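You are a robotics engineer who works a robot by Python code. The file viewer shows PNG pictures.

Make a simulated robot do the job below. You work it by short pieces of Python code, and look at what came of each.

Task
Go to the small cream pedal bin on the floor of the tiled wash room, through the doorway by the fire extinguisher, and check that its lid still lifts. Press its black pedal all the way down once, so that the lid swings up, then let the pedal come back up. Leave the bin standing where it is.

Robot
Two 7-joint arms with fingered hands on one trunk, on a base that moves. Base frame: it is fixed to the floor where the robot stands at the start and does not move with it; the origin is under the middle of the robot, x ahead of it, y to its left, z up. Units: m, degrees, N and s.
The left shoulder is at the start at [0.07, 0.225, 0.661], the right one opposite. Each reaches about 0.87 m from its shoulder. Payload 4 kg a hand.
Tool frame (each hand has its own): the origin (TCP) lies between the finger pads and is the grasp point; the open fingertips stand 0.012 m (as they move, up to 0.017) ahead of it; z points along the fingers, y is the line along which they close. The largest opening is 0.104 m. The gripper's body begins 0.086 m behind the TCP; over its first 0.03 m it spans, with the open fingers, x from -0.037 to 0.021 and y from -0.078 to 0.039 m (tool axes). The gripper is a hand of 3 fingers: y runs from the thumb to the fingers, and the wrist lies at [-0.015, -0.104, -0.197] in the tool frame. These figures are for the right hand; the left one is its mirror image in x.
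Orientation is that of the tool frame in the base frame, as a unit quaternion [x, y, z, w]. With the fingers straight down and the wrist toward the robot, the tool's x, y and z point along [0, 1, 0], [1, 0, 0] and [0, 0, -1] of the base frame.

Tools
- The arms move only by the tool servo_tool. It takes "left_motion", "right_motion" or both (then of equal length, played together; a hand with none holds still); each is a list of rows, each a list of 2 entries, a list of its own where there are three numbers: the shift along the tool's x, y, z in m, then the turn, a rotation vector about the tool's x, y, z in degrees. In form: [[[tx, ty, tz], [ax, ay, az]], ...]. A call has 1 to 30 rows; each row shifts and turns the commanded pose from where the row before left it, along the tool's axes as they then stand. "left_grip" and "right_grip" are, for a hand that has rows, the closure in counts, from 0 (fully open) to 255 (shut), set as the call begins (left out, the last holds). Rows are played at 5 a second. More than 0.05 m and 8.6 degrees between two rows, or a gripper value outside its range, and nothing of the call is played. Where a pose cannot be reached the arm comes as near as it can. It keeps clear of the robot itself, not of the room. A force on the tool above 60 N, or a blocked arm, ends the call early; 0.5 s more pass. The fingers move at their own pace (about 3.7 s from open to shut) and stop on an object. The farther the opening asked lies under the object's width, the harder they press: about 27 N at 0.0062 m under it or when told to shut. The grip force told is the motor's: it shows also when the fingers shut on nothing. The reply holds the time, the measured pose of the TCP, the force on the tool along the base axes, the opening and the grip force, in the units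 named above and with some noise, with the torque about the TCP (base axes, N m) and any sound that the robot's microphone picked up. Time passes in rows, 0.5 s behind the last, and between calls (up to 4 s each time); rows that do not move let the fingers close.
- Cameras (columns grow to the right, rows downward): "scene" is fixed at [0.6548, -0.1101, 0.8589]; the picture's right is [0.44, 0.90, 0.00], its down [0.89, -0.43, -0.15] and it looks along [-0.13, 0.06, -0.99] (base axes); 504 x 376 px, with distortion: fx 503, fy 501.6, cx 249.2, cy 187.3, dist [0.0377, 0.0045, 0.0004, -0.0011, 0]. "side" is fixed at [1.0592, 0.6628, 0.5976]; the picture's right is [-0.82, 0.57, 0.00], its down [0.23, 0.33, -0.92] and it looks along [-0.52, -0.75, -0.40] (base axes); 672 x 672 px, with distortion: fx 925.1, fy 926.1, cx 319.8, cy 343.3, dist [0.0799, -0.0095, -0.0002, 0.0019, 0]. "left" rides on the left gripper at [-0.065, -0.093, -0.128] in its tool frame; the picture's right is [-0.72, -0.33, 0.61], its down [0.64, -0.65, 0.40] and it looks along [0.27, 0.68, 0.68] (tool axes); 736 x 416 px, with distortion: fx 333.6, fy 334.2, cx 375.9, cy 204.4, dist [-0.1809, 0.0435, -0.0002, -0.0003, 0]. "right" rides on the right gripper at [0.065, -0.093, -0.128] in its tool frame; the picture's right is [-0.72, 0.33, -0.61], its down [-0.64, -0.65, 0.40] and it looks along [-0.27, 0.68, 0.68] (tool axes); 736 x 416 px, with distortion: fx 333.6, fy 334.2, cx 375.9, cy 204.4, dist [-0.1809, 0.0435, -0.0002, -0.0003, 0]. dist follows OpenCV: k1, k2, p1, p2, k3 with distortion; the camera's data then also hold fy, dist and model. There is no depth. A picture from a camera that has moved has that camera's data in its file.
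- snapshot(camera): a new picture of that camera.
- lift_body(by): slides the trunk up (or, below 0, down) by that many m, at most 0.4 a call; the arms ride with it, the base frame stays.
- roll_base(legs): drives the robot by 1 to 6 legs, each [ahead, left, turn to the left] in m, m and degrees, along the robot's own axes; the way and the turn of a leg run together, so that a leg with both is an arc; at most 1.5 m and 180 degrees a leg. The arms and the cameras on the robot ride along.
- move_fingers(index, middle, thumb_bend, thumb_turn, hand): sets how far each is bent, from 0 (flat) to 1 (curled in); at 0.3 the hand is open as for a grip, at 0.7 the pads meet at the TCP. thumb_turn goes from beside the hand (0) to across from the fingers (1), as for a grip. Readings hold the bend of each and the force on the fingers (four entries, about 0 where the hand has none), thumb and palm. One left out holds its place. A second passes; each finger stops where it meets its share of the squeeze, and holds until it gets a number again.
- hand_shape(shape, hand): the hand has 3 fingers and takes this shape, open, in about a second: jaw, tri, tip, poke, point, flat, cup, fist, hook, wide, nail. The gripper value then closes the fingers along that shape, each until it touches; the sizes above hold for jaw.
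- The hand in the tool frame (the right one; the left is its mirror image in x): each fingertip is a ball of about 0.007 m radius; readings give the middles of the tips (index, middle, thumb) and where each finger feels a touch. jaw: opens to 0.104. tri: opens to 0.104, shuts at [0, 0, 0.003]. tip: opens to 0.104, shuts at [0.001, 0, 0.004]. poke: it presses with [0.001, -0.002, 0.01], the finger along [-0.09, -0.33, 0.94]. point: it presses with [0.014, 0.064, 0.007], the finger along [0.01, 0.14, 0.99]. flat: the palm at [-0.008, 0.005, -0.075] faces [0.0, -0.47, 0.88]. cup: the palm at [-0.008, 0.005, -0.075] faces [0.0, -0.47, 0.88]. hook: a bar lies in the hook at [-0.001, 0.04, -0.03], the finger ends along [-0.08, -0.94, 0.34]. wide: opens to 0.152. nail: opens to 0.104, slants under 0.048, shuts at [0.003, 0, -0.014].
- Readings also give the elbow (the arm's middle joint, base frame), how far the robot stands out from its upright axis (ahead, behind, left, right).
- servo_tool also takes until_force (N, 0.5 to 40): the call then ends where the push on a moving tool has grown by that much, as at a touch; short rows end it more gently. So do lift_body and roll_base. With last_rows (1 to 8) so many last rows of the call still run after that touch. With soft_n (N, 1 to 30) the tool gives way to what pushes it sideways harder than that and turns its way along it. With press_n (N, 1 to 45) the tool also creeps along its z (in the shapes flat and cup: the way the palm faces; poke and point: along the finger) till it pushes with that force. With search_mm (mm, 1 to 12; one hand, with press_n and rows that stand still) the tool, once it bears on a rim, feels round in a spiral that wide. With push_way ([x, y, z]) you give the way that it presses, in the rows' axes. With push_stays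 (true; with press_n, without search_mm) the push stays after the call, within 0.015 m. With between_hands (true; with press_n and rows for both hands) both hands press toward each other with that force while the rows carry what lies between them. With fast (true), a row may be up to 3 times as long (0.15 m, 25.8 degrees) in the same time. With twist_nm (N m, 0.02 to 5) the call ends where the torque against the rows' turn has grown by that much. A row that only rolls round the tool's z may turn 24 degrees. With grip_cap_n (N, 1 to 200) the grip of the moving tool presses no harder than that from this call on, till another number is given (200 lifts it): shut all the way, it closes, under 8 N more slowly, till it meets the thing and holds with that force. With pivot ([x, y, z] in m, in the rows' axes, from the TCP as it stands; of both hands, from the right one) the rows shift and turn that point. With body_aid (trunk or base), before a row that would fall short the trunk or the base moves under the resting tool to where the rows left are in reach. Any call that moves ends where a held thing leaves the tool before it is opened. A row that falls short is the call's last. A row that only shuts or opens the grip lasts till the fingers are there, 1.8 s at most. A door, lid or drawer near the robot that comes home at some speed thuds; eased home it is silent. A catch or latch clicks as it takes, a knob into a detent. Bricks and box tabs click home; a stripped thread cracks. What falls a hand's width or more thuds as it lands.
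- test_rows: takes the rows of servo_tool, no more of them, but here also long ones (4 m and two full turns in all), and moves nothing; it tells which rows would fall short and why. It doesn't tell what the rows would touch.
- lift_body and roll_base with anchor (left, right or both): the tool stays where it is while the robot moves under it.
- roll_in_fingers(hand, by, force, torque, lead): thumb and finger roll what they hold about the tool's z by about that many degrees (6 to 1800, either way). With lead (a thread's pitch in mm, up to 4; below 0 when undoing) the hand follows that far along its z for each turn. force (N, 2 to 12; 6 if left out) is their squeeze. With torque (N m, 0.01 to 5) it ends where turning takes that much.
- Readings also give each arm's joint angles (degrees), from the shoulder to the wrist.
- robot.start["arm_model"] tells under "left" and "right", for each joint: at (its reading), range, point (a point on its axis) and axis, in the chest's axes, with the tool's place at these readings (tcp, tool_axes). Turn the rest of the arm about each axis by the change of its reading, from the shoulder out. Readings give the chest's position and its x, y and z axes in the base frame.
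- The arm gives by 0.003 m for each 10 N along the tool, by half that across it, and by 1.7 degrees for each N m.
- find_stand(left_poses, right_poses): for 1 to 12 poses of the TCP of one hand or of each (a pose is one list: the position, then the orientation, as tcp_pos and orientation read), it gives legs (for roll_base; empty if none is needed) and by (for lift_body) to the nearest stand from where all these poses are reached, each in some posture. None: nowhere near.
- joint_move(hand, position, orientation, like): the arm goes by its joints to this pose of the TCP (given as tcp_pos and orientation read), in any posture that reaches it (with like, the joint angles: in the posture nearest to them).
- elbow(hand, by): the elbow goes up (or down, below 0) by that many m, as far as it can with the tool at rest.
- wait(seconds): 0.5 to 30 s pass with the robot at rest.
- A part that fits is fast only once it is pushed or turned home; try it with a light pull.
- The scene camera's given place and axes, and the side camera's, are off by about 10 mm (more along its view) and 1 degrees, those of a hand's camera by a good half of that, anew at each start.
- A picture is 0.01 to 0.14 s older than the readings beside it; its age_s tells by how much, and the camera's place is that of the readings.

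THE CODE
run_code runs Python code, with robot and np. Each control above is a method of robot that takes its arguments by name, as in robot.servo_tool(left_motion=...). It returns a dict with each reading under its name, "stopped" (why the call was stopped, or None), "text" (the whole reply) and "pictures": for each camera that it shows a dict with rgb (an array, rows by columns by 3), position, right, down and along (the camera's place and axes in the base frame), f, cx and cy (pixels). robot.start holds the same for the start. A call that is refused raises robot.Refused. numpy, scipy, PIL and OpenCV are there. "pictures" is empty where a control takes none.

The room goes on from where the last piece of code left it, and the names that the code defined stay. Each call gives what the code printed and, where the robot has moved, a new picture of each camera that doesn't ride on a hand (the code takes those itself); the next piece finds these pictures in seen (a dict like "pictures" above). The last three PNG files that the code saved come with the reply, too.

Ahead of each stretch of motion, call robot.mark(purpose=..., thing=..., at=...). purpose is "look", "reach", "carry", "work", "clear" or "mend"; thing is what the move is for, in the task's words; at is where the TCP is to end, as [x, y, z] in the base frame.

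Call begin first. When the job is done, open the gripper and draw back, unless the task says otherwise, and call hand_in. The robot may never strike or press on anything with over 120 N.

Request:
begin()

```text
The code runs in /workdir/runs/start0.
time_s: 0.0
left_tcp_pos: [0.4705, 0.0978, 0.2373]
left_orientation: [0.707, 0.707, 0.0, 0.0]
left_ft_force: [0.3, 0.7, -0.7]
left_wrist_torque: [0.0, 0.0, -0.01]
left_gripper_width: 0.1036
left_finger_force: 0.1
left_shape: jaw
left_bend: [0.3, 0.3, 0.3, 0.97]
left_finger forces: [0.0, 0.0, 0.0, 0.1, 0.0, 0.0]
left_fingertips: [[-0.0053, 0.058, 0.0032], [0.0107, 0.0588, 0.0041], [0.0003, -0.0587, 0.0022]]
left_joint angles: [0.5, 10.7, -27.2, 116.2, -8.1, -79.1, 29.8]
left_elbow: [0.1003, 0.2705, 0.3444]
right_tcp_pos: [0.3655, -0.2454, 0.2437]
right_orientation: [0.706, 0.708, 0.0, 0.0]
right_ft_force: [0.4, 0.4, -0.3]
right_wrist_torque: [0.03, 0.02, -0.01]
right_gripper_width: 0.1036
right_finger_force: 0.0
right_shape: jaw
right_bend: [0.3, 0.3, 0.3, 0.97]
right_finger forces: [0.0, 0.1, 0.0, 0.0, 0.0, 0.0]
right_fingertips: [[0.0053, 0.0576, 0.0033], [-0.0102, 0.0586, 0.0035], [0.0001, -0.0591, 0.0026]]
right_joint angles: [-15.6, 51.9, -25.2, 135.5, 8.6, -65.6, 49.2]
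right_elbow: [0.0183, -0.4663, 0.4561]
trunk travel left (down, up): [-0.076, 0.864]
robot x, y, heading: [-0.0016, -0.0019, -0.1]
stands out: [0.546, 0.345, 0.336, 0.549]
chest position: [-0.0, -0.0022, 0.6605]
chest axes: [[1.0, 0.0, 0.0003], [0.0, 1.0, 0.0028], [-0.0003, -0.0028, 1.0]]
at 0 s; pictures: scene, side
```

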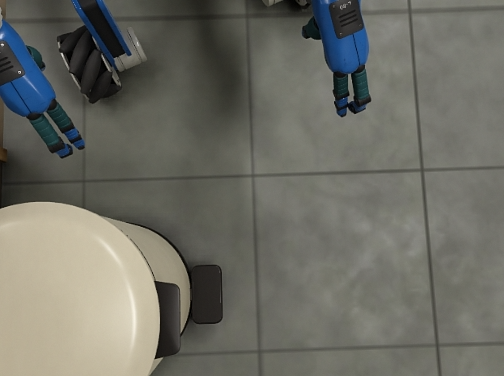

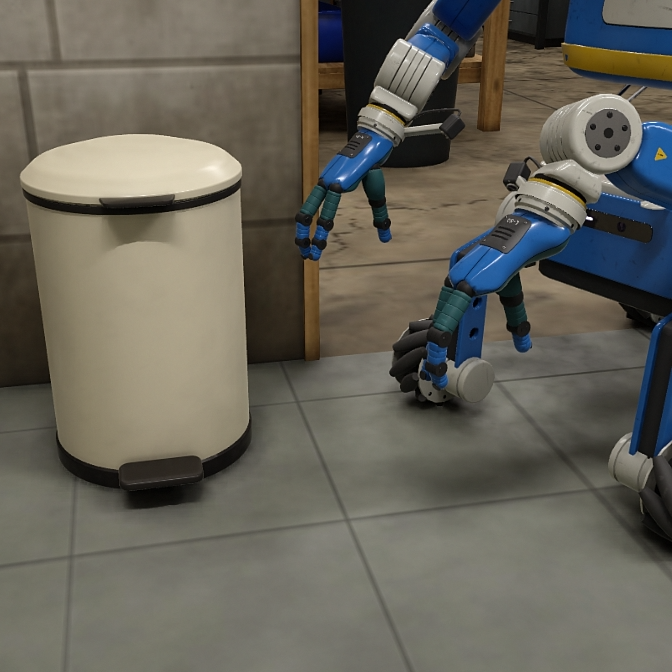

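```python
import cv2, os
from PIL import Image
print(robot.start.keys())
for k,v in robot.start['pictures'].items():
    print(k,{a:(b if a!='rgb' else b.shape) for a,b in v.items()})
print(robot.start['arm_model'])
P={}
for c in ['scene','side','left','right']:
    r=robot.snapshot(camera=c)
    P[c]=r['pictures'][c]
    print(c,{a:(b if a!='rgb' else b.shape) for a,b in P[c].items()})
Image.fromarray(np.vstack([P['left']['rgb'],P['right']['rgb']])).save('hands.png')
Image.fromarray(P['scene']['rgb']).resize((1512,1128),Image.BICUBIC).save('scene.png')
Image.fromarray(P['side']['rgb']).resize((1344,1344),Image.BICUBIC).save('side.png')
```

```text
dict_keys(['stopped', 'text', 'time_s', 'left_tcp_pos', 'left_orientation', 'left_ft_force', 'left_wrist_torque', 'left_gripper_width', 'left_finger_force', 'left_shape', 'left_bend', 'left_finger forces', 'left_fingertips', 'left_joint angles', 'left_elbow', 'right_tcp_pos', 'right_orientation', 'right_ft_force', 'right_wrist_torque', 'right_gripper_width', 'right_finger_force', 'right_shape', 'right_bend', 'right_finger forces', 'right_fingertips', 'right_joint angles', 'right_elbow', 'trunk travel left (down, up)', 'robot x, y, heading', 'stands out', 'chest position', 'chest axes', 'pictures', 'arm_model'])
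scene {'position': array([ 0.6548, -0.1101,  0.8589]), 'right': array([0.438, 0.899, 0.   ]), 'down': array([ 0.8891, -0.4332, -0.148 ]), 'along': array([-0.133 ,  0.0648, -0.989 ]), 'f': 503.0, 'cx': 249.2, 'cy': 187.3, 'fy': 501.6, 'dist': array([ 0.0377,  0.0045,  0.0004, -0.0011,  0.    ]), 'model': 'radial', 'age_s': 0.044, 'rgb': (376, 504, 3)}
right {'position': array([ 0.2729, -0.1799,  0.3723]), 'right': array([ 0.3274, -0.7186,  0.6135]), 'down': array([-0.6524, -0.6415, -0.4034]), 'along': array([ 0.6835, -0.2682, -0.6788]), 'f': 333.6, 'cx': 375.9, 'cy': 204.4, 'fy': 334.2, 'dist': array([-0.1809,  0.0435, -0.0002, -0.0003,  0.    ]), 'model': 'radial', 'age_s': 0.043, 'rgb': (416, 736, 3)}
left {'position': array([0.3774, 0.033 , 0.3662]), 'right': array([-0.3259, -0.719 , -0.6139]), 'down': array([-0.6525,  0.6409, -0.4043]), 'along': array([ 0.6842,  0.2688, -0.678 ]), 'f': 333.6, 'cx': 375.9, 'cy': 204.4, 'fy': 334.2, 'dist': array([-0.1809,  0.0435, -0.0002, -0.0003,  0.    ]), 'model': 'radial', 'age_s': 0.021, 'rgb': (416, 736, 3)}
side {'position': array([1.0592, 0.6628, 0.5976]), 'right': array([-0.8206,  0.5715,  0.    ]), 'down': array([ 0.2267,  0.3255, -0.918 ]), 'along': array([-0.5246, -0.7533, -0.3966]), 'f': 925.1, 'cx': 319.8, 'cy': 343.3, 'fy': 926.1, 'dist': array([ 0.0799, -0.0095, -0.0002,  0.0019,  0.    ]), 'model': 'radial', 'age_s': 0.049, 'rgb': (672, 672, 3)}
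{'left': {'at': [0.47, 10.74, -27.2, 116.19, -8.14, -79.15, 29.78], 'range': [[-66.0, 170.0], [-23.0, 147.0], [-147.0, 147.0], [2.0, 144.0], [-164.0, 164.0], [-115.0, 115.0], [-172.0, 172.0]], 'point': [[0.0702, 0.1569, -0.0007], [0.0704, 0.2269, -0.0009], [0.0711, 0.2445, -0.0953], [0.0996, 0.2721, -0.3178], [0.1929, 0.2212, -0.3079], [0.3657, 0.1154, -0.2286], [0.3988, 0.1152, -0.2726]], 'axis': [[-0.0001, -0.9562, -0.2928], [1.0, -0.0024, 0.0075], [-0.0078, -0.1835, 0.983], [-0.458, -0.8732, -0.1667], [-0.7942, 0.4862, -0.3646], [-0.3968, -0.8693, -0.2948], [-0.6015, 0.0037, 0.7989]], 'slides': [False, False, False, False, False, False, False], 'tcp': [0.4701, 0.0994, -0.4258], 'tool_axes': [[0.0, 1.0, -0.0046], [1.0, 0.0, -0.0004], [-0.0004, -0.0046, -1.0]]}, 'right': {'at': [-15.57, 51.94, -25.24, 135.46, 8.61, -65.63, 49.25], 'range': [[-66.0, 170.0], [-23.0, 147.0], [-147.0, 147.0], [2.0, 144.0], [-164.0, 164.0], [-115.0, 115.0], [-172.0, 172.0]], 'point': [[0.0702, -0.1531, 0.0002], [0.0647, -0.2229, 0.0011], [0.0435, -0.2978, -0.0551], [0.0182, -0.4668, -0.203], [0.1048, -0.4084, -0.2248], [0.262, -0.258, -0.2195], [0.2951, -0.2582, -0.2635]], 'axis': [[0.0001, -0.9545, 0.2982], [-0.9632, 0.08, 0.2565], [-0.2207, -0.7802, -0.5853], [0.5493, -0.5953, 0.5863], [0.7226, 0.6908, 0.0244], [0.6059, -0.65, 0.4586], [0.6012, -0.0033, -0.7991]], 'slides': [False, False, False, False, False, False, False], 'tcp': [0.3663, -0.2438, -0.4169], 'tool_axes': [[-0.001, 1.0, -0.0048], [1.0, 0.001, -0.0008], [-0.0008, -0.0048, -1.0]]}}
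scene {'position': array([ 0.6548, -0.1101,  0.8589]), 'right': array([0.438, 0.899, 0.   ]), 'down': array([ 0.8891, -0.4332, -0.148 ]), 'along': array([-0.133 ,  0.0648, -0.989 ]), 'f': 503.0, 'cx': 249.2, 'cy': 187.3, 'fy': 501.6, 'dist': array([ 0.0377,  0.0045,  0.0004, -0.0011,  0.    ]), 'model': 'radial', 'age_s': 0.044, 'rgb': (376, 504, 3)}
side {'position': array([1.0592, 0.6628, 0.5976]), 'right': array([-0.8206,  0.5715,  0.    ]), 'down': array([ 0.2267,  0.3255, -0.918 ]), 'along': array([-0.5246, -0.7533, -0.3966]), 'f': 925.1, 'cx': 319.8, 'cy': 343.3, 'fy': 926.1, 'dist': array([ 0.0799, -0.0095, -0.0002,  0.0019,  0.    ]), 'model': 'radial', 'age_s': 0.049, 'rgb': (672, 672, 3)}
left {'position': array([0.3774, 0.033 , 0.3662]), 'right': array([-0.3259, -0.719 , -0.6139]), 'down': array([-0.6525,  0.6409, -0.4043]), 'along': array([ 0.6842,  0.2688, -0.678 ]), 'f': 333.6, 'cx': 375.9, 'cy': 204.4, 'fy': 334.2, 'dist': array([-0.1809,  0.0435, -0.0002, -0.0003,  0.    ]), 'model': 'radial', 'age_s': 0.021, 'rgb': (416, 736, 3)}
right {'position': array([ 0.2729, -0.1799,  0.3723]), 'right': array([ 0.3274, -0.7186,  0.6135]), 'down': array([-0.6524, -0.6415, -0.4034]), 'along': array([ 0.6835, -0.2682, -0.6788]), 'f': 333.6, 'cx': 375.9, 'cy': 204.4, 'fy': 334.2, 'dist': array([-0.1809,  0.0435, -0.0002, -0.0003,  0.    ]), 'model': 'radial', 'age_s': 0.043, 'rgb': (416, 736, 3)}
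at 0 s; pictures: hands.png, scene.png, side.png
```

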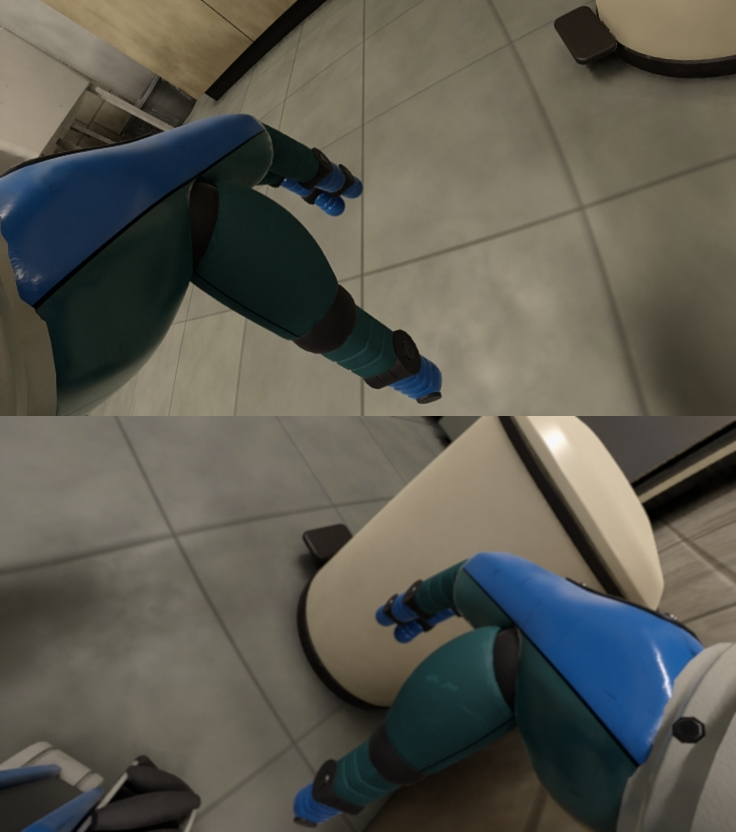

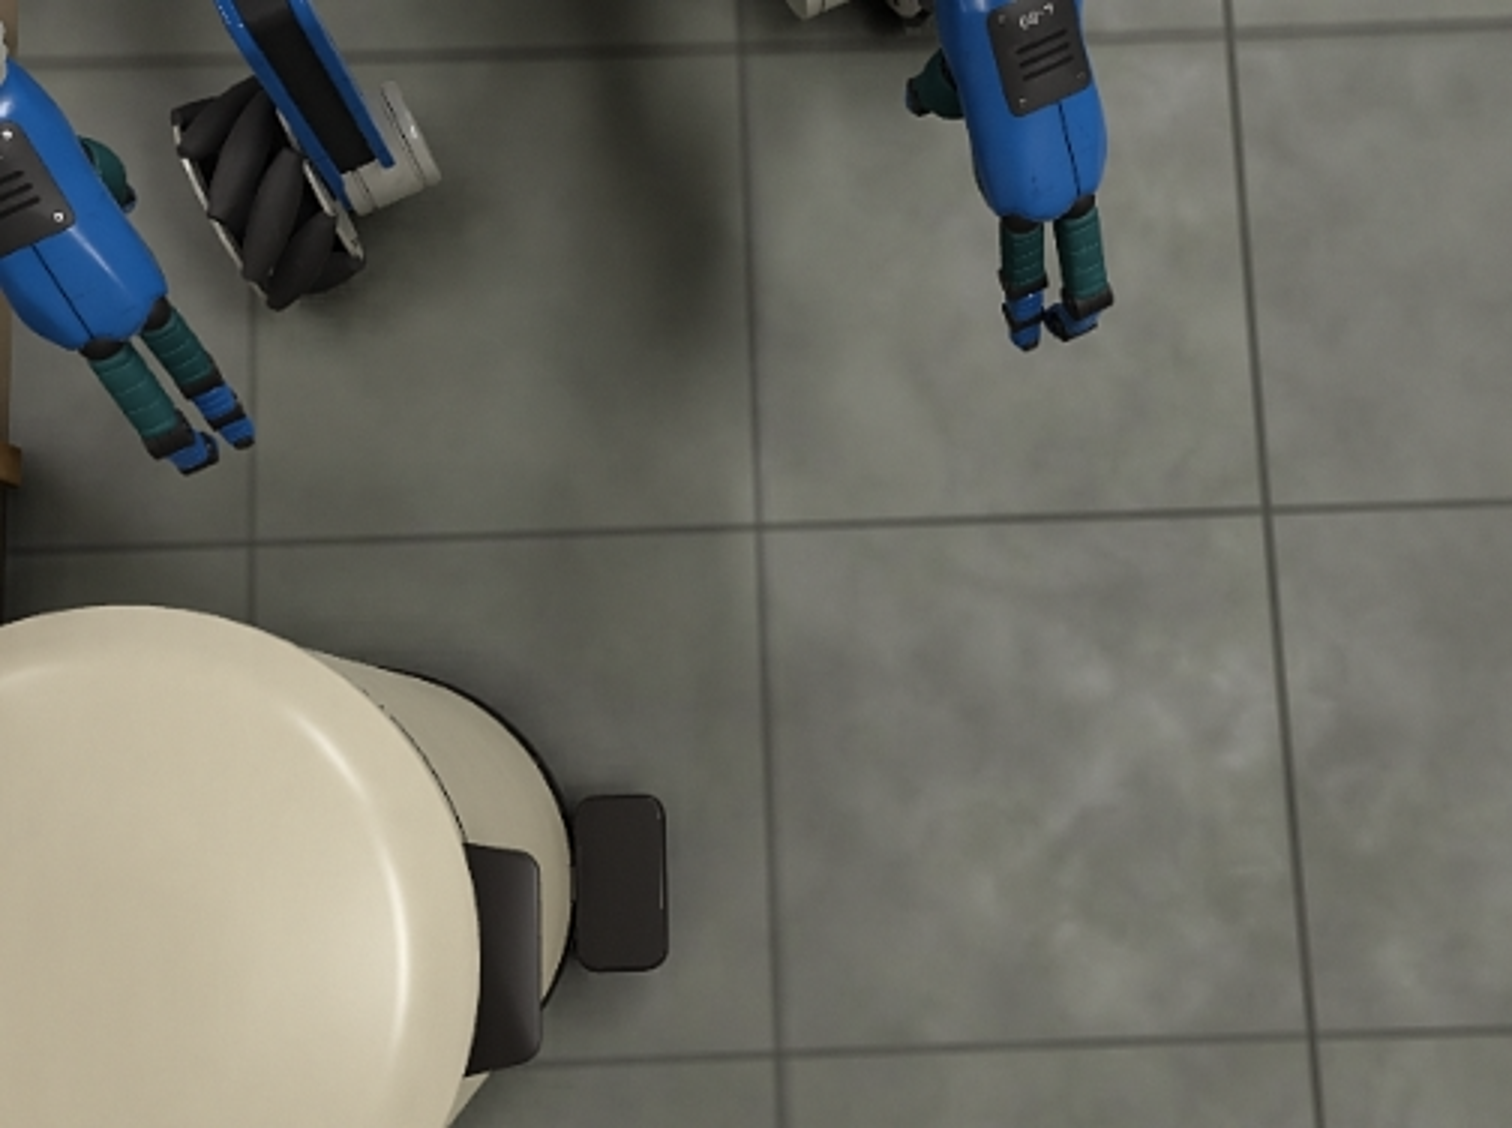

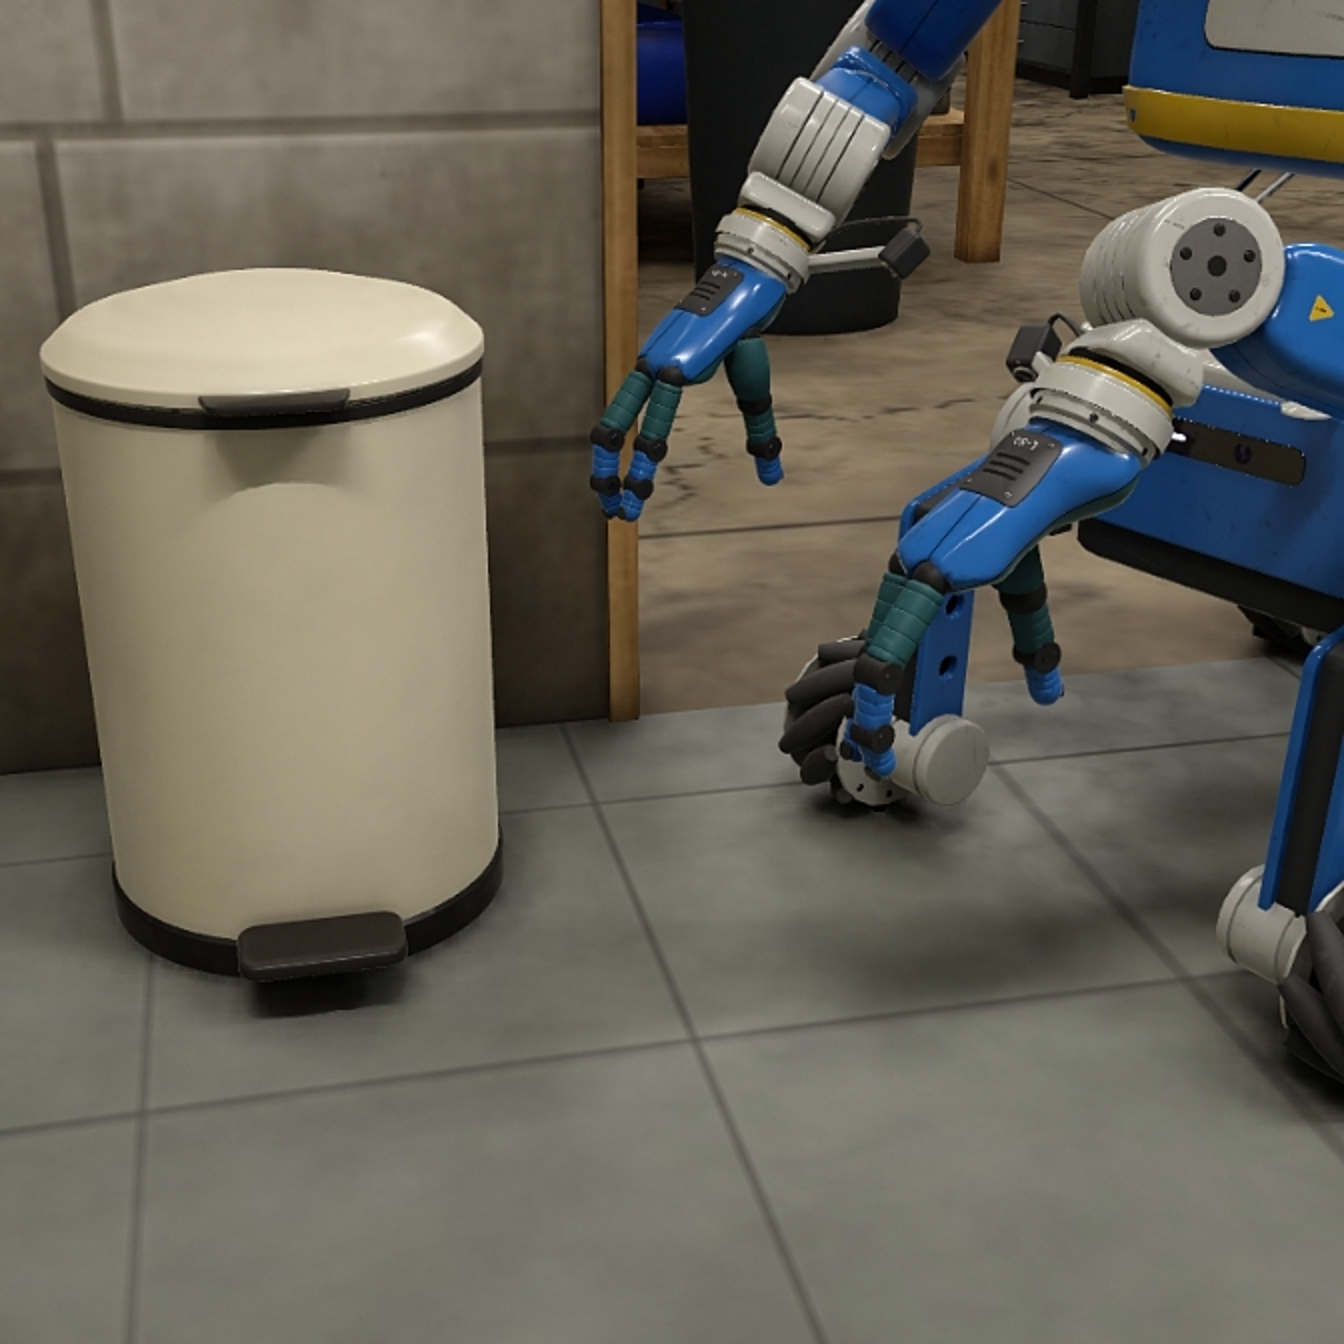

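```python
from scipy.spatial.transform import Rotation as Rot
from PIL import ImageDraw
def Kd(c): return np.array([[c['f'],0,c['cx']],[0,c['fy'],c['cy']],[0,0,1.]]), np.array(c['dist'],float)
def Rm(c): return np.array([c['right'],c['down'],c['along']],float)
def ray(c,u,v):
    K,d=Kd(c)
    p=cv2.undistortPointsIter(np.array([[[u,v]]],float),K,d,None,None,(3,100,1e-10))[0,0]
    w=Rm(c).T@np.array([p[0],p[1],1]); return np.array(c['position'],float), w/np.linalg.norm(w)
def proj(c,X):
    K,d=Kd(c); X=np.atleast_2d(np.array(X,float))
    Y=(X-np.array(c['position']))@Rm(c).T
    return cv2.projectPoints(Y,np.zeros(3),np.zeros(3),K,d)[0][:,0]
def onz(c,u,v,z=0):
    o,w=ray(c,u,v); return o+w*(z-o[2])/w[2]
def tri(obs):
    A=np.zeros((3,3));b=np.zeros(3);rs=[]
    for c,u,v in obs:
        o,w=ray(c,u,v);M=np.eye(3)-np.outer(w,w);A+=M;b+=M@o;rs.append((o,M))
    X=np.linalg.solve(A,b);return X,[float(np.linalg.norm(M@(X-o))) for o,M in rs]
def crop(c,u0,v0,u1,v1,s,gain=1.0):
    im=Image.fromarray(np.clip(c['rgb'].astype(float)*gain,0,255).astype(np.uint8)).crop((u0,v0,u1,v1)).resize(((u1-u0)*s,(v1-v0)*s),Image.BICUBIC)
    d=ImageDraw.Draw(im)
    for u in range((u0//10+1)*10,u1,10):
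        d.line([((u-u0+.5)*s,0),((u-u0+.5)*s,6)],fill='yellow'); d.text(((u-u0+.5)*s-8,8),str(u),fill='yellow')
    for v in range((v0//10+1)*10,v1,10):
        d.line([(0,(v-v0+.5)*s),(6,(v-v0+.5)*s)],fill='yellow'); d.text((8,(v-v0+.5)*s-5),str(v),fill='yellow')
    return im
def mosaic(ims,n):
    w=max(i.size[0] for i in ims);h=max(i.size[1] for i in ims)
    M=Image.new('RGB',(w*n,h*((len(ims)+n-1)//n)))
    for k,i in enumerate(ims): M.paste(i,(w*(k%n),h*(k//n)))
    return M
mosaic([crop(P['scene'],150,250,250,340,7,1.6),crop(P['side'],110,430,210,520,7,1.6),crop(P['left'],540,0,640,90,7,1.6),crop(P['right'],280,85,380,175,7,1.6)],2).save('m.png')
```

```text
at 0 s; pictures: m.png
```

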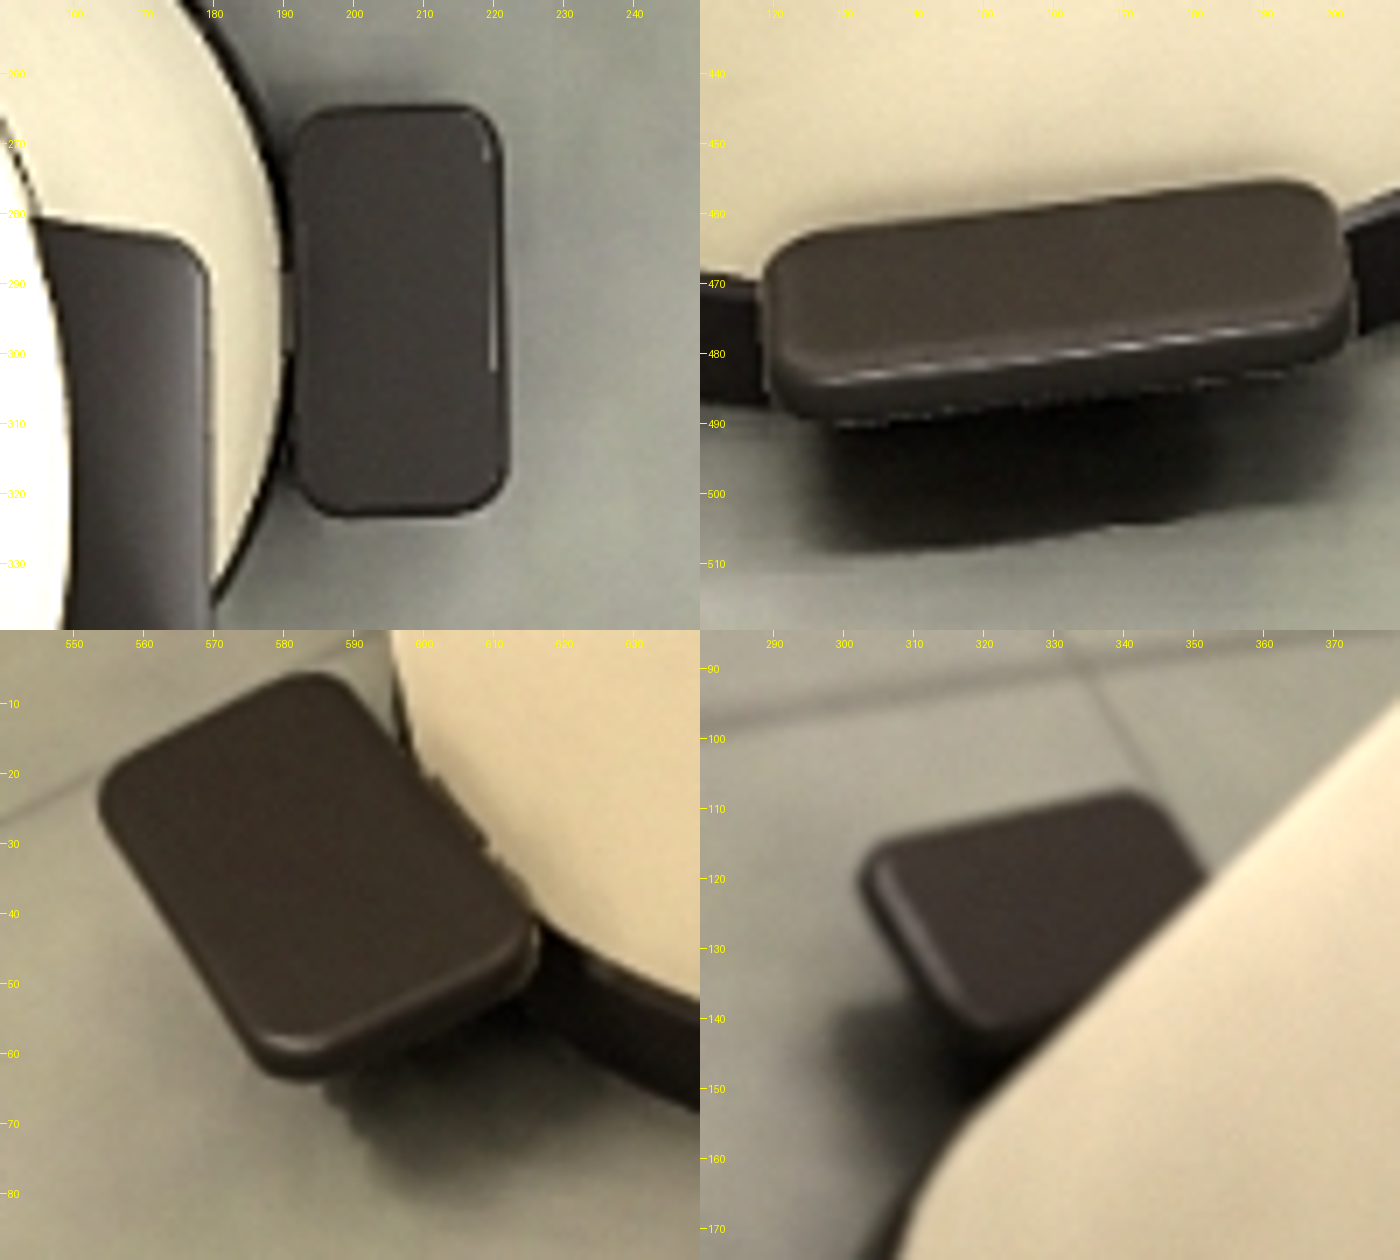

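```python
np.set_printoptions(precision=4,suppress=True)
S,D,L,R=P['scene'],P['side'],P['left'],P['right']
print('pedal centre',tri([(S,206.3,294),(D,160,470),(L,584.5,31.5)]))
print('pedal centre',tri([(S,206.3,294),(L,584.5,31.5)]), tri([(S,206.3,294),(D,160,470)]), tri([(D,160,470),(L,584.5,31.5)]))
print('w/right',tri([(S,206.3,294),(D,160,470),(L,584.5,31.5),(R,331,123)]))
# tile crossing
print('tile',onz(S,253,174.7),onz(D,347,519.5),onz(L,582,207),onz(R,175,119))
# fingertips
st=robot.start
def T(st,h):
    return np.array(st[h+'_tcp_pos']),Rot.from_quat(st[h+'_orientation'])
ims=[]
for c in (S,D):
    im=Image.fromarray(c['rgb']).resize((c['rgb'].shape[1]*2,c['rgb'].shape[0]*2),Image.BICUBIC);d=ImageDraw.Draw(im)
    for h in('left','right'):
        p,r=T(st,h)
        X=p+r.apply(st[h+'_fingertips'])
        for u,v in proj(c,X):
            d.ellipse([2*u-2,2*v-2,2*u+4,2*v+4],outline='red')
        print(h,proj(c,X))
    ims.append(im)
ims[0].save('a.png');ims[1].save('b.png')
for z in (0.03,0.04,0.05):
  print(z,[onz(S,u,v,z) for u,v in[(191,264.5),(221,264.5),(222,323.5),(191.5,323.5)]])
print('lid tab', tri([(S,179,283),(D,174,201)]),tri([(S,180,353),(D,100,206)]))
print('door post',onz(D,305,360),onz(D,319,359),'wall',onz(D,0,386),onz(D,250,363),'thr',onz(D,640,328))
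print('bin base',onz(D,58,455),onz(D,250,440),onz(D,120,487),onz(D,215,473),onz(D,80,477))
print('right wheel',onz(D,435,404))
```

```text
pedal centre (array([ 0.6786, -0.1936,  0.0451]), [0.009114012676530277, 0.006762856024601598, 0.003611816514048915])
pedal centre (array([ 0.6709, -0.189 ,  0.0569]), [0.0029691110670172056, 0.0029691110670172455]) (array([ 0.6762, -0.1965,  0.0397]), [0.007370874516374986, 0.007370874516375064]) (array([ 0.6849, -0.1956,  0.0433]), [0.0003892547133824407, 0.0003892547133823745])
w/right (array([ 0.6774, -0.1915,  0.0437]), [0.008017563654733707, 0.008248542384475881, 0.005581762415522182, 0.007656340295683996])
tile [ 0.5223 -0.0382  0.    ] [ 0.5298 -0.0438  0.    ] [ 0.5325 -0.0357  0.    ] [ 0.523  -0.0338  0.    ]
left [[347.8174 103.8507]
 [359.0093  99.3424]
 [310.6576  24.7664]]
right [[ 75.0724 141.0044]
 [ 63.9344 147.0255]
 [ 34.2062  62.6095]]
left [[438.9962 373.5113]
 [450.1305 380.8243]
 [533.2397 345.5431]]
right [[324.6895 254.9486]
 [316.9352 252.1221]
 [394.7677 237.5984]]
0.03 [array([ 0.6163, -0.1966,  0.03  ]), array([ 0.6377, -0.1528,  0.03  ]), array([ 0.7225, -0.1913,  0.03  ]), array([ 0.7011, -0.235 ,  0.03  ])]
0.04 [array([ 0.6168, -0.1955,  0.04  ]), array([ 0.6379, -0.1523,  0.04  ]), array([ 0.7217, -0.1903,  0.04  ]), array([ 0.7005, -0.2335,  0.04  ])]
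0.05 [array([ 0.6172, -0.1945,  0.05  ]), array([ 0.6381, -0.1518,  0.05  ]), array([ 0.7209, -0.1893,  0.05  ]), array([ 0.7  , -0.232,  0.05 ])]
lid tab (array([ 0.6466, -0.1829,  0.3544]), [0.0045496012546968195, 0.004549601254697107]) (array([ 0.7108, -0.2116,  0.3515]), [0.008115464122113067, 0.008115464122113203])
door post [ 0.3253 -0.4315  0.    ] [ 0.3052 -0.4221  0.    ] wall [ 0.7422 -0.6105  0.    ] [ 0.4017 -0.471   0.    ] thr [-0.208  -0.2188  0.    ]
bin base [ 0.7449 -0.3694  0.    ] [ 0.5263 -0.2626  0.    ] [ 0.7117 -0.254   0.    ] [ 0.6037 -0.2166  0.    ] [ 0.742 -0.303  0.   ]
right wheel [ 0.2587 -0.2022  0.    ]
at 0 s; pictures: a.png, b.png
```

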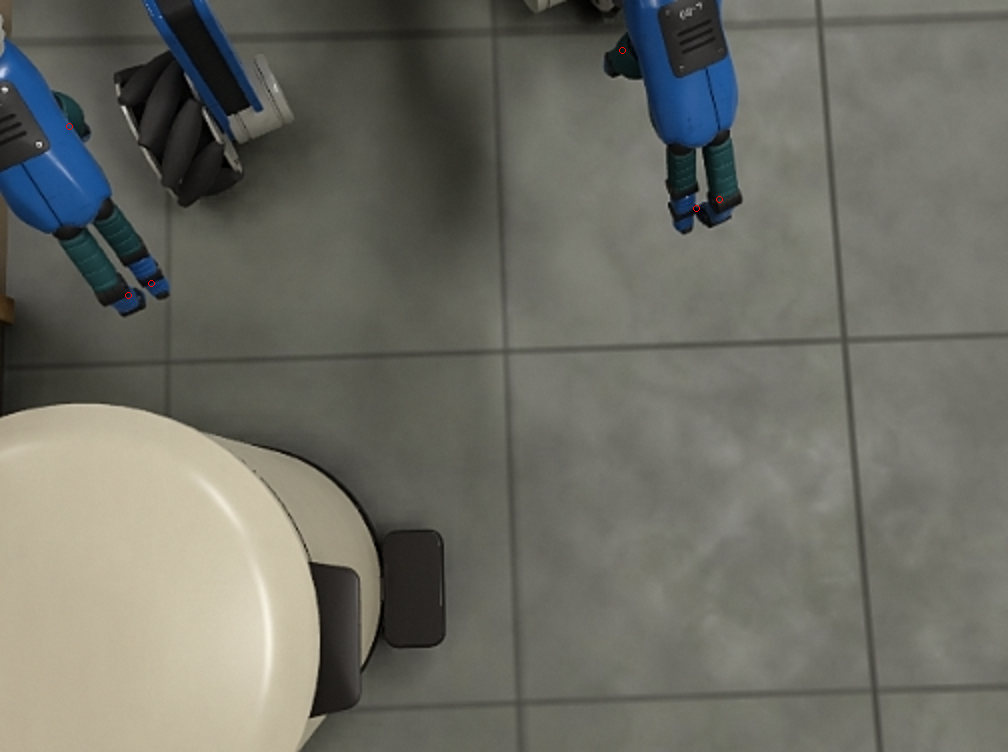

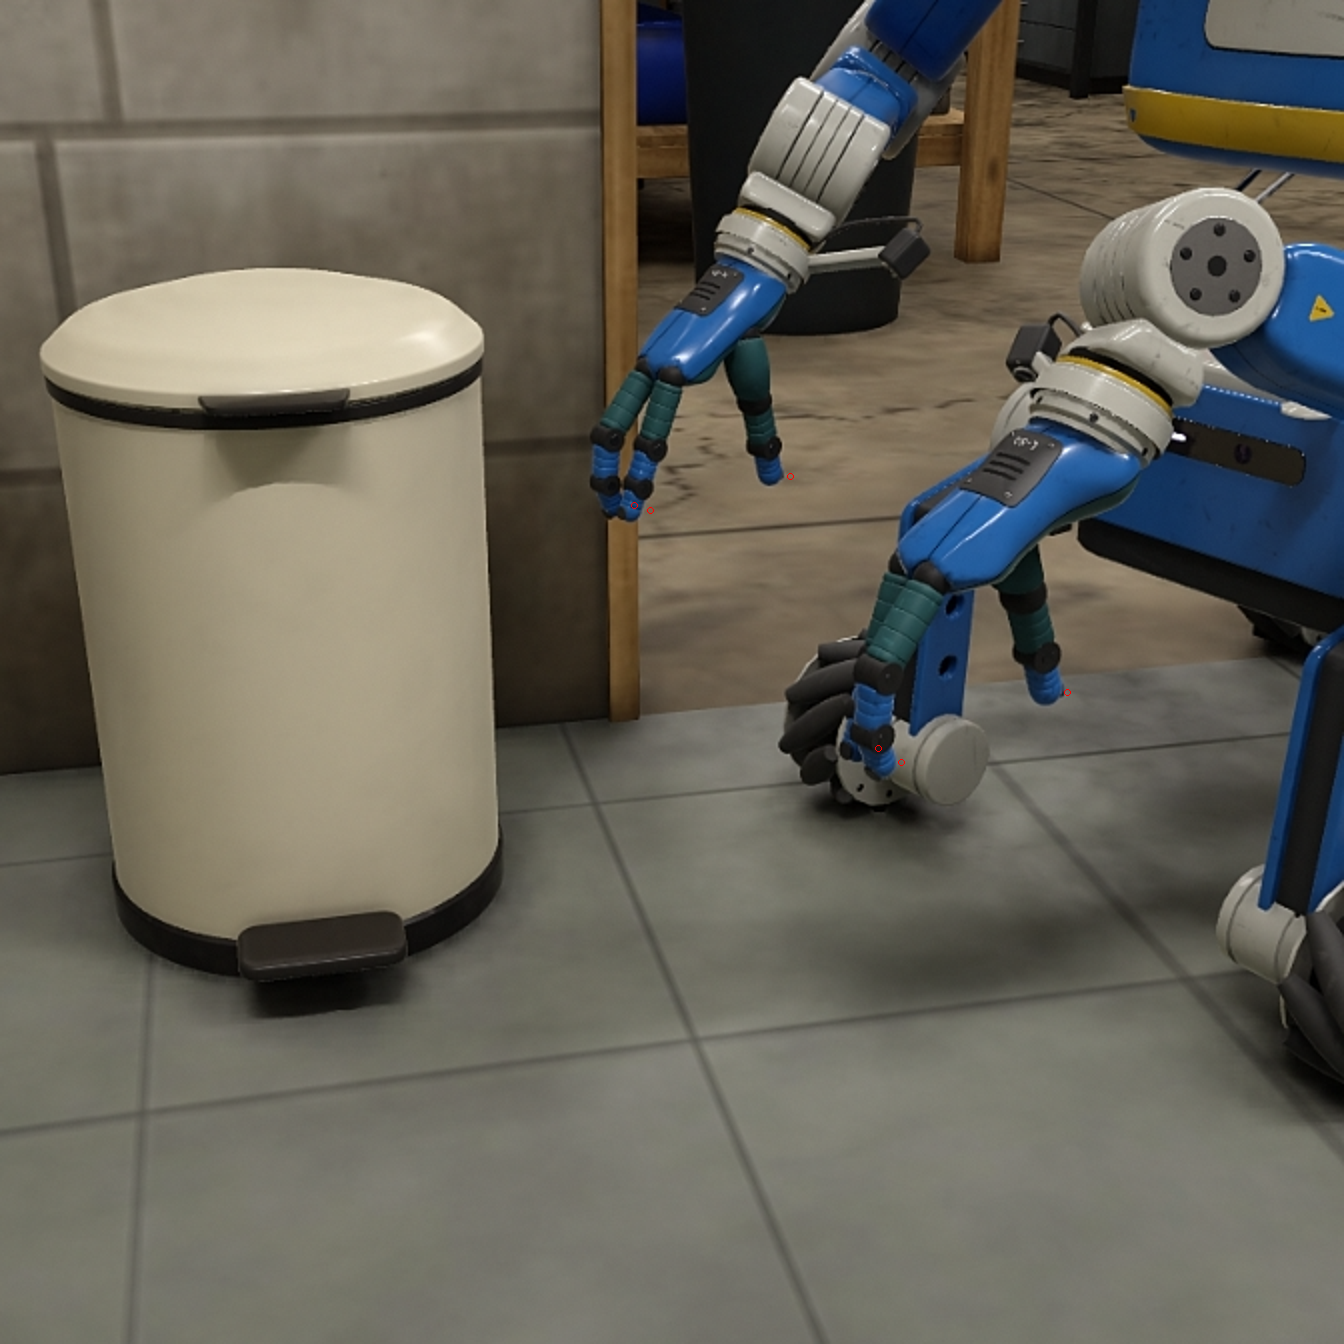

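```python
from scipy.optimize import least_squares
tiles={'scene':[(83,180.7),(252.7,175),(422,170),(259,351.3),(436.7,344.3),(246.7,14.7),(410,10.7)],
'side':[(297.3,401.3),(346.3,519.8),(71.3,556.3),(496.8,381.8),(593.8,489.3)],
'left':[(582,207),(362,275),(513,41),(363,124)],
'right':[(175,119),(295,327),(333,86)]}
for k,v in tiles.items():
    print(k,[onz(P[k],*p)[:2].round(3).tolist() for p in v])
ims=[]
for k,v in tiles.items():
    for (u,w) in v:
        u0=int(u)-15;v0=int(w)-15
        im=crop(P[k],u0,v0,u0+30,v0+30,8,1.6);d=ImageDraw.Draw(im)
        x=(u-u0+.5)*8;y=(w-v0+.5)*8;d.ellipse([x-3,y-3,x+3,y+3],outline='red');d.text((100,220),k,fill='red');ims.append(im)
mosaic(ims,5).save('m.png')
mosaic([crop(D,290,225,340,275,8,1.5),crop(D,360,210,410,260,8,1.5),crop(D,410,350,460,400,8,1.5),crop(D,500,320,550,370,8,1.5),crop(S,325,80,375,130,8,1.5),crop(S,45,120,95,170,8,1.5)],3).save('a.png')
```

```text
scene [[0.404, -0.306], [0.523, -0.039], [0.643, 0.228], [0.791, -0.159], [0.908, 0.108], [0.252, 0.081], [0.376, 0.35]]
side [[0.414, -0.32], [0.531, -0.044], [0.809, -0.157], [0.136, -0.205], [0.252, 0.071]]
left [[0.532, -0.036], [0.655, 0.249], [0.817, -0.161], [0.941, 0.126]]
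right [[0.523, -0.034], [0.406, -0.305], [0.806, -0.144]]
at 0 s; pictures: m.png, a.png
```

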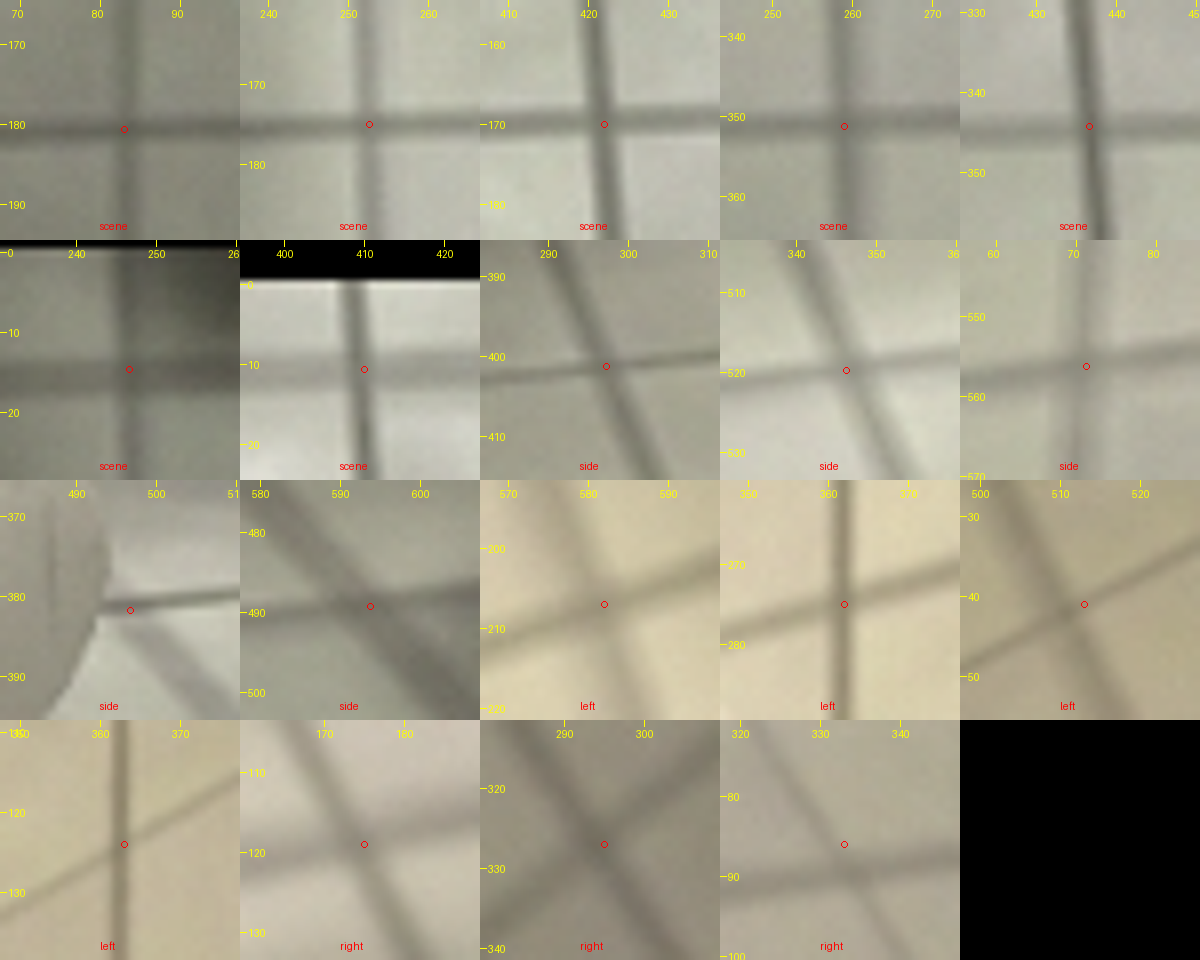

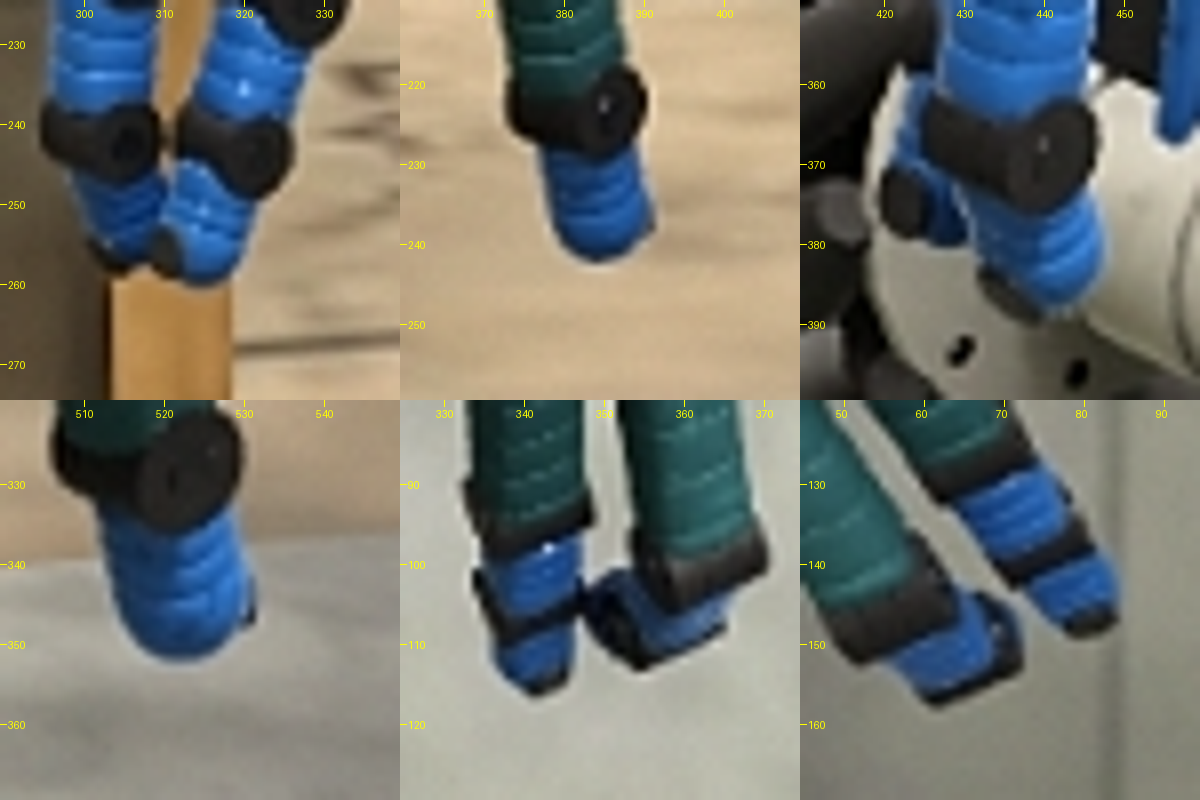

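```python
tobs=[('scene',(0,-1),(83.3,180.8)),('scene',(0,0),(252.4,175)),('scene',(0,1),(422,169.7)),('scene',(1,0),(259,351)),('scene',(1,1),(436.8,344.8)),('scene',(-1,0),(246.5,15)),('scene',(-1,1),(409.4,10.7)),
('side',(0,-1),(297.1,401.4)),('side',(0,0),(346.6,519.4)),('side',(1,0),(70.8,556.5)),('side',(-1,0),(592,489)),
('left',(0,0),(581,207.3)),('left',(0,1),(361.6,275)),('left',(1,0),(510.7,42.3)),('left',(1,1),(362.4,124.4)),
('right',(0,0),(174.8,119)),('right',(0,-1),(294.5,327)),('right',(1,0),(334,89.6))]
pl,rl=T(st,'left');pr,rr=T(st,'right')
FL=pl+rl.apply(st['left_fingertips']);FR=pr+rr.apply(st['right_fingertips'])
fobs=[('side',FR[0],(314.5,254.5),1),('side',FR[1],(306.5,251.8),1.5),('side',FR[2],(384.3,237),1),('side',FL[1],(440.5,381),1),('side',FL[2],(522.3,345),1),('scene',FL[0],(341,109),2),('scene',FR[0],(78,143),2.5)]
pobs=[('scene',(206.3,294)),('side',(160,469.8)),('left',(584.3,31))]
names=['scene','side','left','right']
def adj(c,x):
    c2=dict(c);M=Rot.from_rotvec(x[3:]).apply(Rm(c))
    c2['right'],c2['down'],c2['along']=M;c2['position']=c['position']+x[:3];return c2
def res(x):
    C={n:adj(P[n],x[6*i:6*i+6]) for i,n in enumerate(names)}
    ox,oy,a,p=x[24:28];ped=x[28:31];r=[]
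    for i,n in enumerate(names):
        s=1 if i<2 else .55
        r+=list(x[6*i:6*i+3]/(.008*s))+list(x[6*i+3:6*i+6]/(np.radians(.7)*s))
    for n,(i,j),uv in tobs:
        X=[ox+p*(i*np.cos(a)-j*np.sin(a)),oy+p*(i*np.sin(a)+j*np.cos(a)),0]
        r+=list((proj(C[n],X)[0]-uv)/0.8)
    for n,X,uv,s in fobs: r+=list((proj(C[n],X)[0]-uv)/s)
    for n,uv in pobs: r+=list((proj(C[n],ped)[0]-uv)/1.)
    return np.array(r)
x0=np.r_[np.zeros(24),.53,-.04,-.42,.3,.678,-.193,.045]
sol=least_squares(res,x0);x=sol.x
print(x[:24].reshape(4,6),x[24:],np.degrees(x[26]));print(res(x).round(1))
print('sd',np.sqrt(np.diag(np.linalg.inv(sol.jac.T@sol.jac)))[24:])
CORR={n:x[6*i:6*i+6].copy() for i,n in enumerate(names)}
C={n:adj(P[n],CORR[n]) for n in names}
ped=x[28:31].copy()
cs=np.array([onz(C['scene'],u,v,ped[2]) for u,v in[(190.8,264.5),(221,264.3),(222.3,323.3),(191.5,323.5)]]);print(cs)
e=(cs[2]+cs[3]-cs[0]-cs[1]);e/=np.linalg.norm(e);nrm=np.array([-e[1],e[0],0]);print('along',e,'out',nrm)
print('tab', tri([(C['scene'],179,283),(C['side'],174,201)]),tri([(C['scene'],180,353),(C['side'],100,206)]))
print('door post',onz(C['side'],305,360),onz(C['side'],319,359),'wall',onz(C['side'],0,386),onz(C['side'],250,363),'thr',onz(C['side'],640,328))
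```

```text
[[-0.0022  0.0042  0.0215 -0.0019 -0.0092  0.0106]
 [-0.      0.001   0.0059  0.002  -0.0058 -0.0122]
 [-0.0008 -0.0022 -0.0085 -0.0021  0.007  -0.0024]
 [ 0.0002 -0.0037  0.005  -0.002   0.0038 -0.0022]] [ 0.5251 -0.0363 -0.4083  0.2999  0.6752 -0.1937  0.0416] -23.39297259587379
[-0.3  0.5  2.7 -0.2 -0.7  0.9 -0.   0.1  0.7  0.2 -0.5 -1.  -0.2 -0.5
 -1.9 -0.3  1.  -0.4  0.1 -0.8  1.1 -0.3  0.6 -0.3 -1.   0.3  0.4  0.5
 -0.1 -0.   0.  -0.5  0.6  0.1  0.6  1.  -0.2 -0.7 -1.1 -0.4 -0.7  0.9
  1.2 -0.4  0.8  1.   0.3  0.3  0.4 -0.4  0.3  0.2  0.  -0.  -0.1 -0.9
  0.6  0.3 -0.4  0.8 -0.   0.1  0.1 -0.  -0.1 -0.4 -0.5 -0.4  0.  -0.6
  1.1 -0.5  0.1 -0.6 -1.  -0.3  0.   0.1 -0.7  0.1]
sd [0.0014 0.0014 0.0033 0.0009 0.0016 0.0018 0.0014]
[[ 0.6221 -0.1956  0.0416]
 [ 0.6432 -0.1507  0.0416]
 [ 0.7297 -0.1884  0.0416]
 [ 0.7085 -0.2334  0.0416]]
along [ 0.9164 -0.4002  0.    ] out [0.4002 0.9164 0.    ]
tab (array([ 0.6435, -0.1795,  0.3564]), [0.0021031404371314516, 0.0021031404371312855]) (array([ 0.709 , -0.208 ,  0.3551]), [0.00025452099341780776, 0.00025452099341778526])
door post [ 0.3163 -0.4192  0.    ] [ 0.2964 -0.4094  0.    ] wall [ 0.7294 -0.6073  0.    ] [ 0.3916 -0.4602  0.    ] thr [-0.2083 -0.1965  0.    ]
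at 0 s; pictures: none, as the robot has not moved
```

```python
# bin circle from silhouette tangents
def tang(c,uv,cen):
    o,w=ray(c,*uv);w2=w[:2]/np.linalg.norm(w[:2]);d=cen-o[:2];return abs(d[0]*w2[1]-d[1]*w2[0])
sil=[('side',(28,215)),('side',(55,425)),('side',(241,200)),('side',(249,410)),('right',(352,120)),('right',(440,44)),('left',(596,3))]
f=lambda q:[tang(C[n],uv,q[:2])-q[2] for n,uv in sil]
s=least_squares(f,[.61,-.34,.12]);print(s.x,s.fun);binc=s.x[:2];binr=s.x[2]
print('pedal centre from wall',np.linalg.norm(ped[:2]-binc)-binr,(ped[:2]-binc)/np.linalg.norm(ped[:2]-binc))
xs=np.arange(2.2,-0.8,-.005);ys=np.arange(1.8,-1.2,-.005)
G=np.stack(np.meshgrid(xs,ys,indexing='ij'),-1).reshape(-1,2);G=np.c_[G,np.zeros(len(G))]
ims=[]
for n in names:
    c=C[n];Y=(G-c['position'])@Rm(c).T;uv=proj(c,G).astype(np.float32)
    bad=(Y[:,2]<.05)|(np.hypot(Y[:,0],Y[:,1])/np.abs(Y[:,2])>1.8);uv[bad]=-10
    im=cv2.remap(c['rgb'],uv[:,0].reshape(len(xs),-1),uv[:,1].reshape(len(xs),-1),cv2.INTER_LINEAR)
    im=Image.fromarray(im);d=ImageDraw.Draw(im)
    px=lambda x,y:((1.8-y)/.005,(2.2-x)/.005)
    d.rectangle([px(.345,.3),px(-.345,-.3)],outline='cyan');d.ellipse([px(binc[0]+binr,binc[1]+binr),px(binc[0]-binr,binc[1]-binr)],outline='red');ims.append(im)
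mosaic(ims,2).save('m.png')
Image.fromarray(L['rgb']).resize((1472,832),Image.BICUBIC).save('a.png')
```

```text
[ 0.615  -0.3321  0.1229] [-0.0011  0.0006  0.0004  0.0001  0.0025 -0.0042  0.0017]
pedal centre from wall 0.028060579995760976 [0.3991 0.9169]
at 0 s; pictures: m.png, a.png
```

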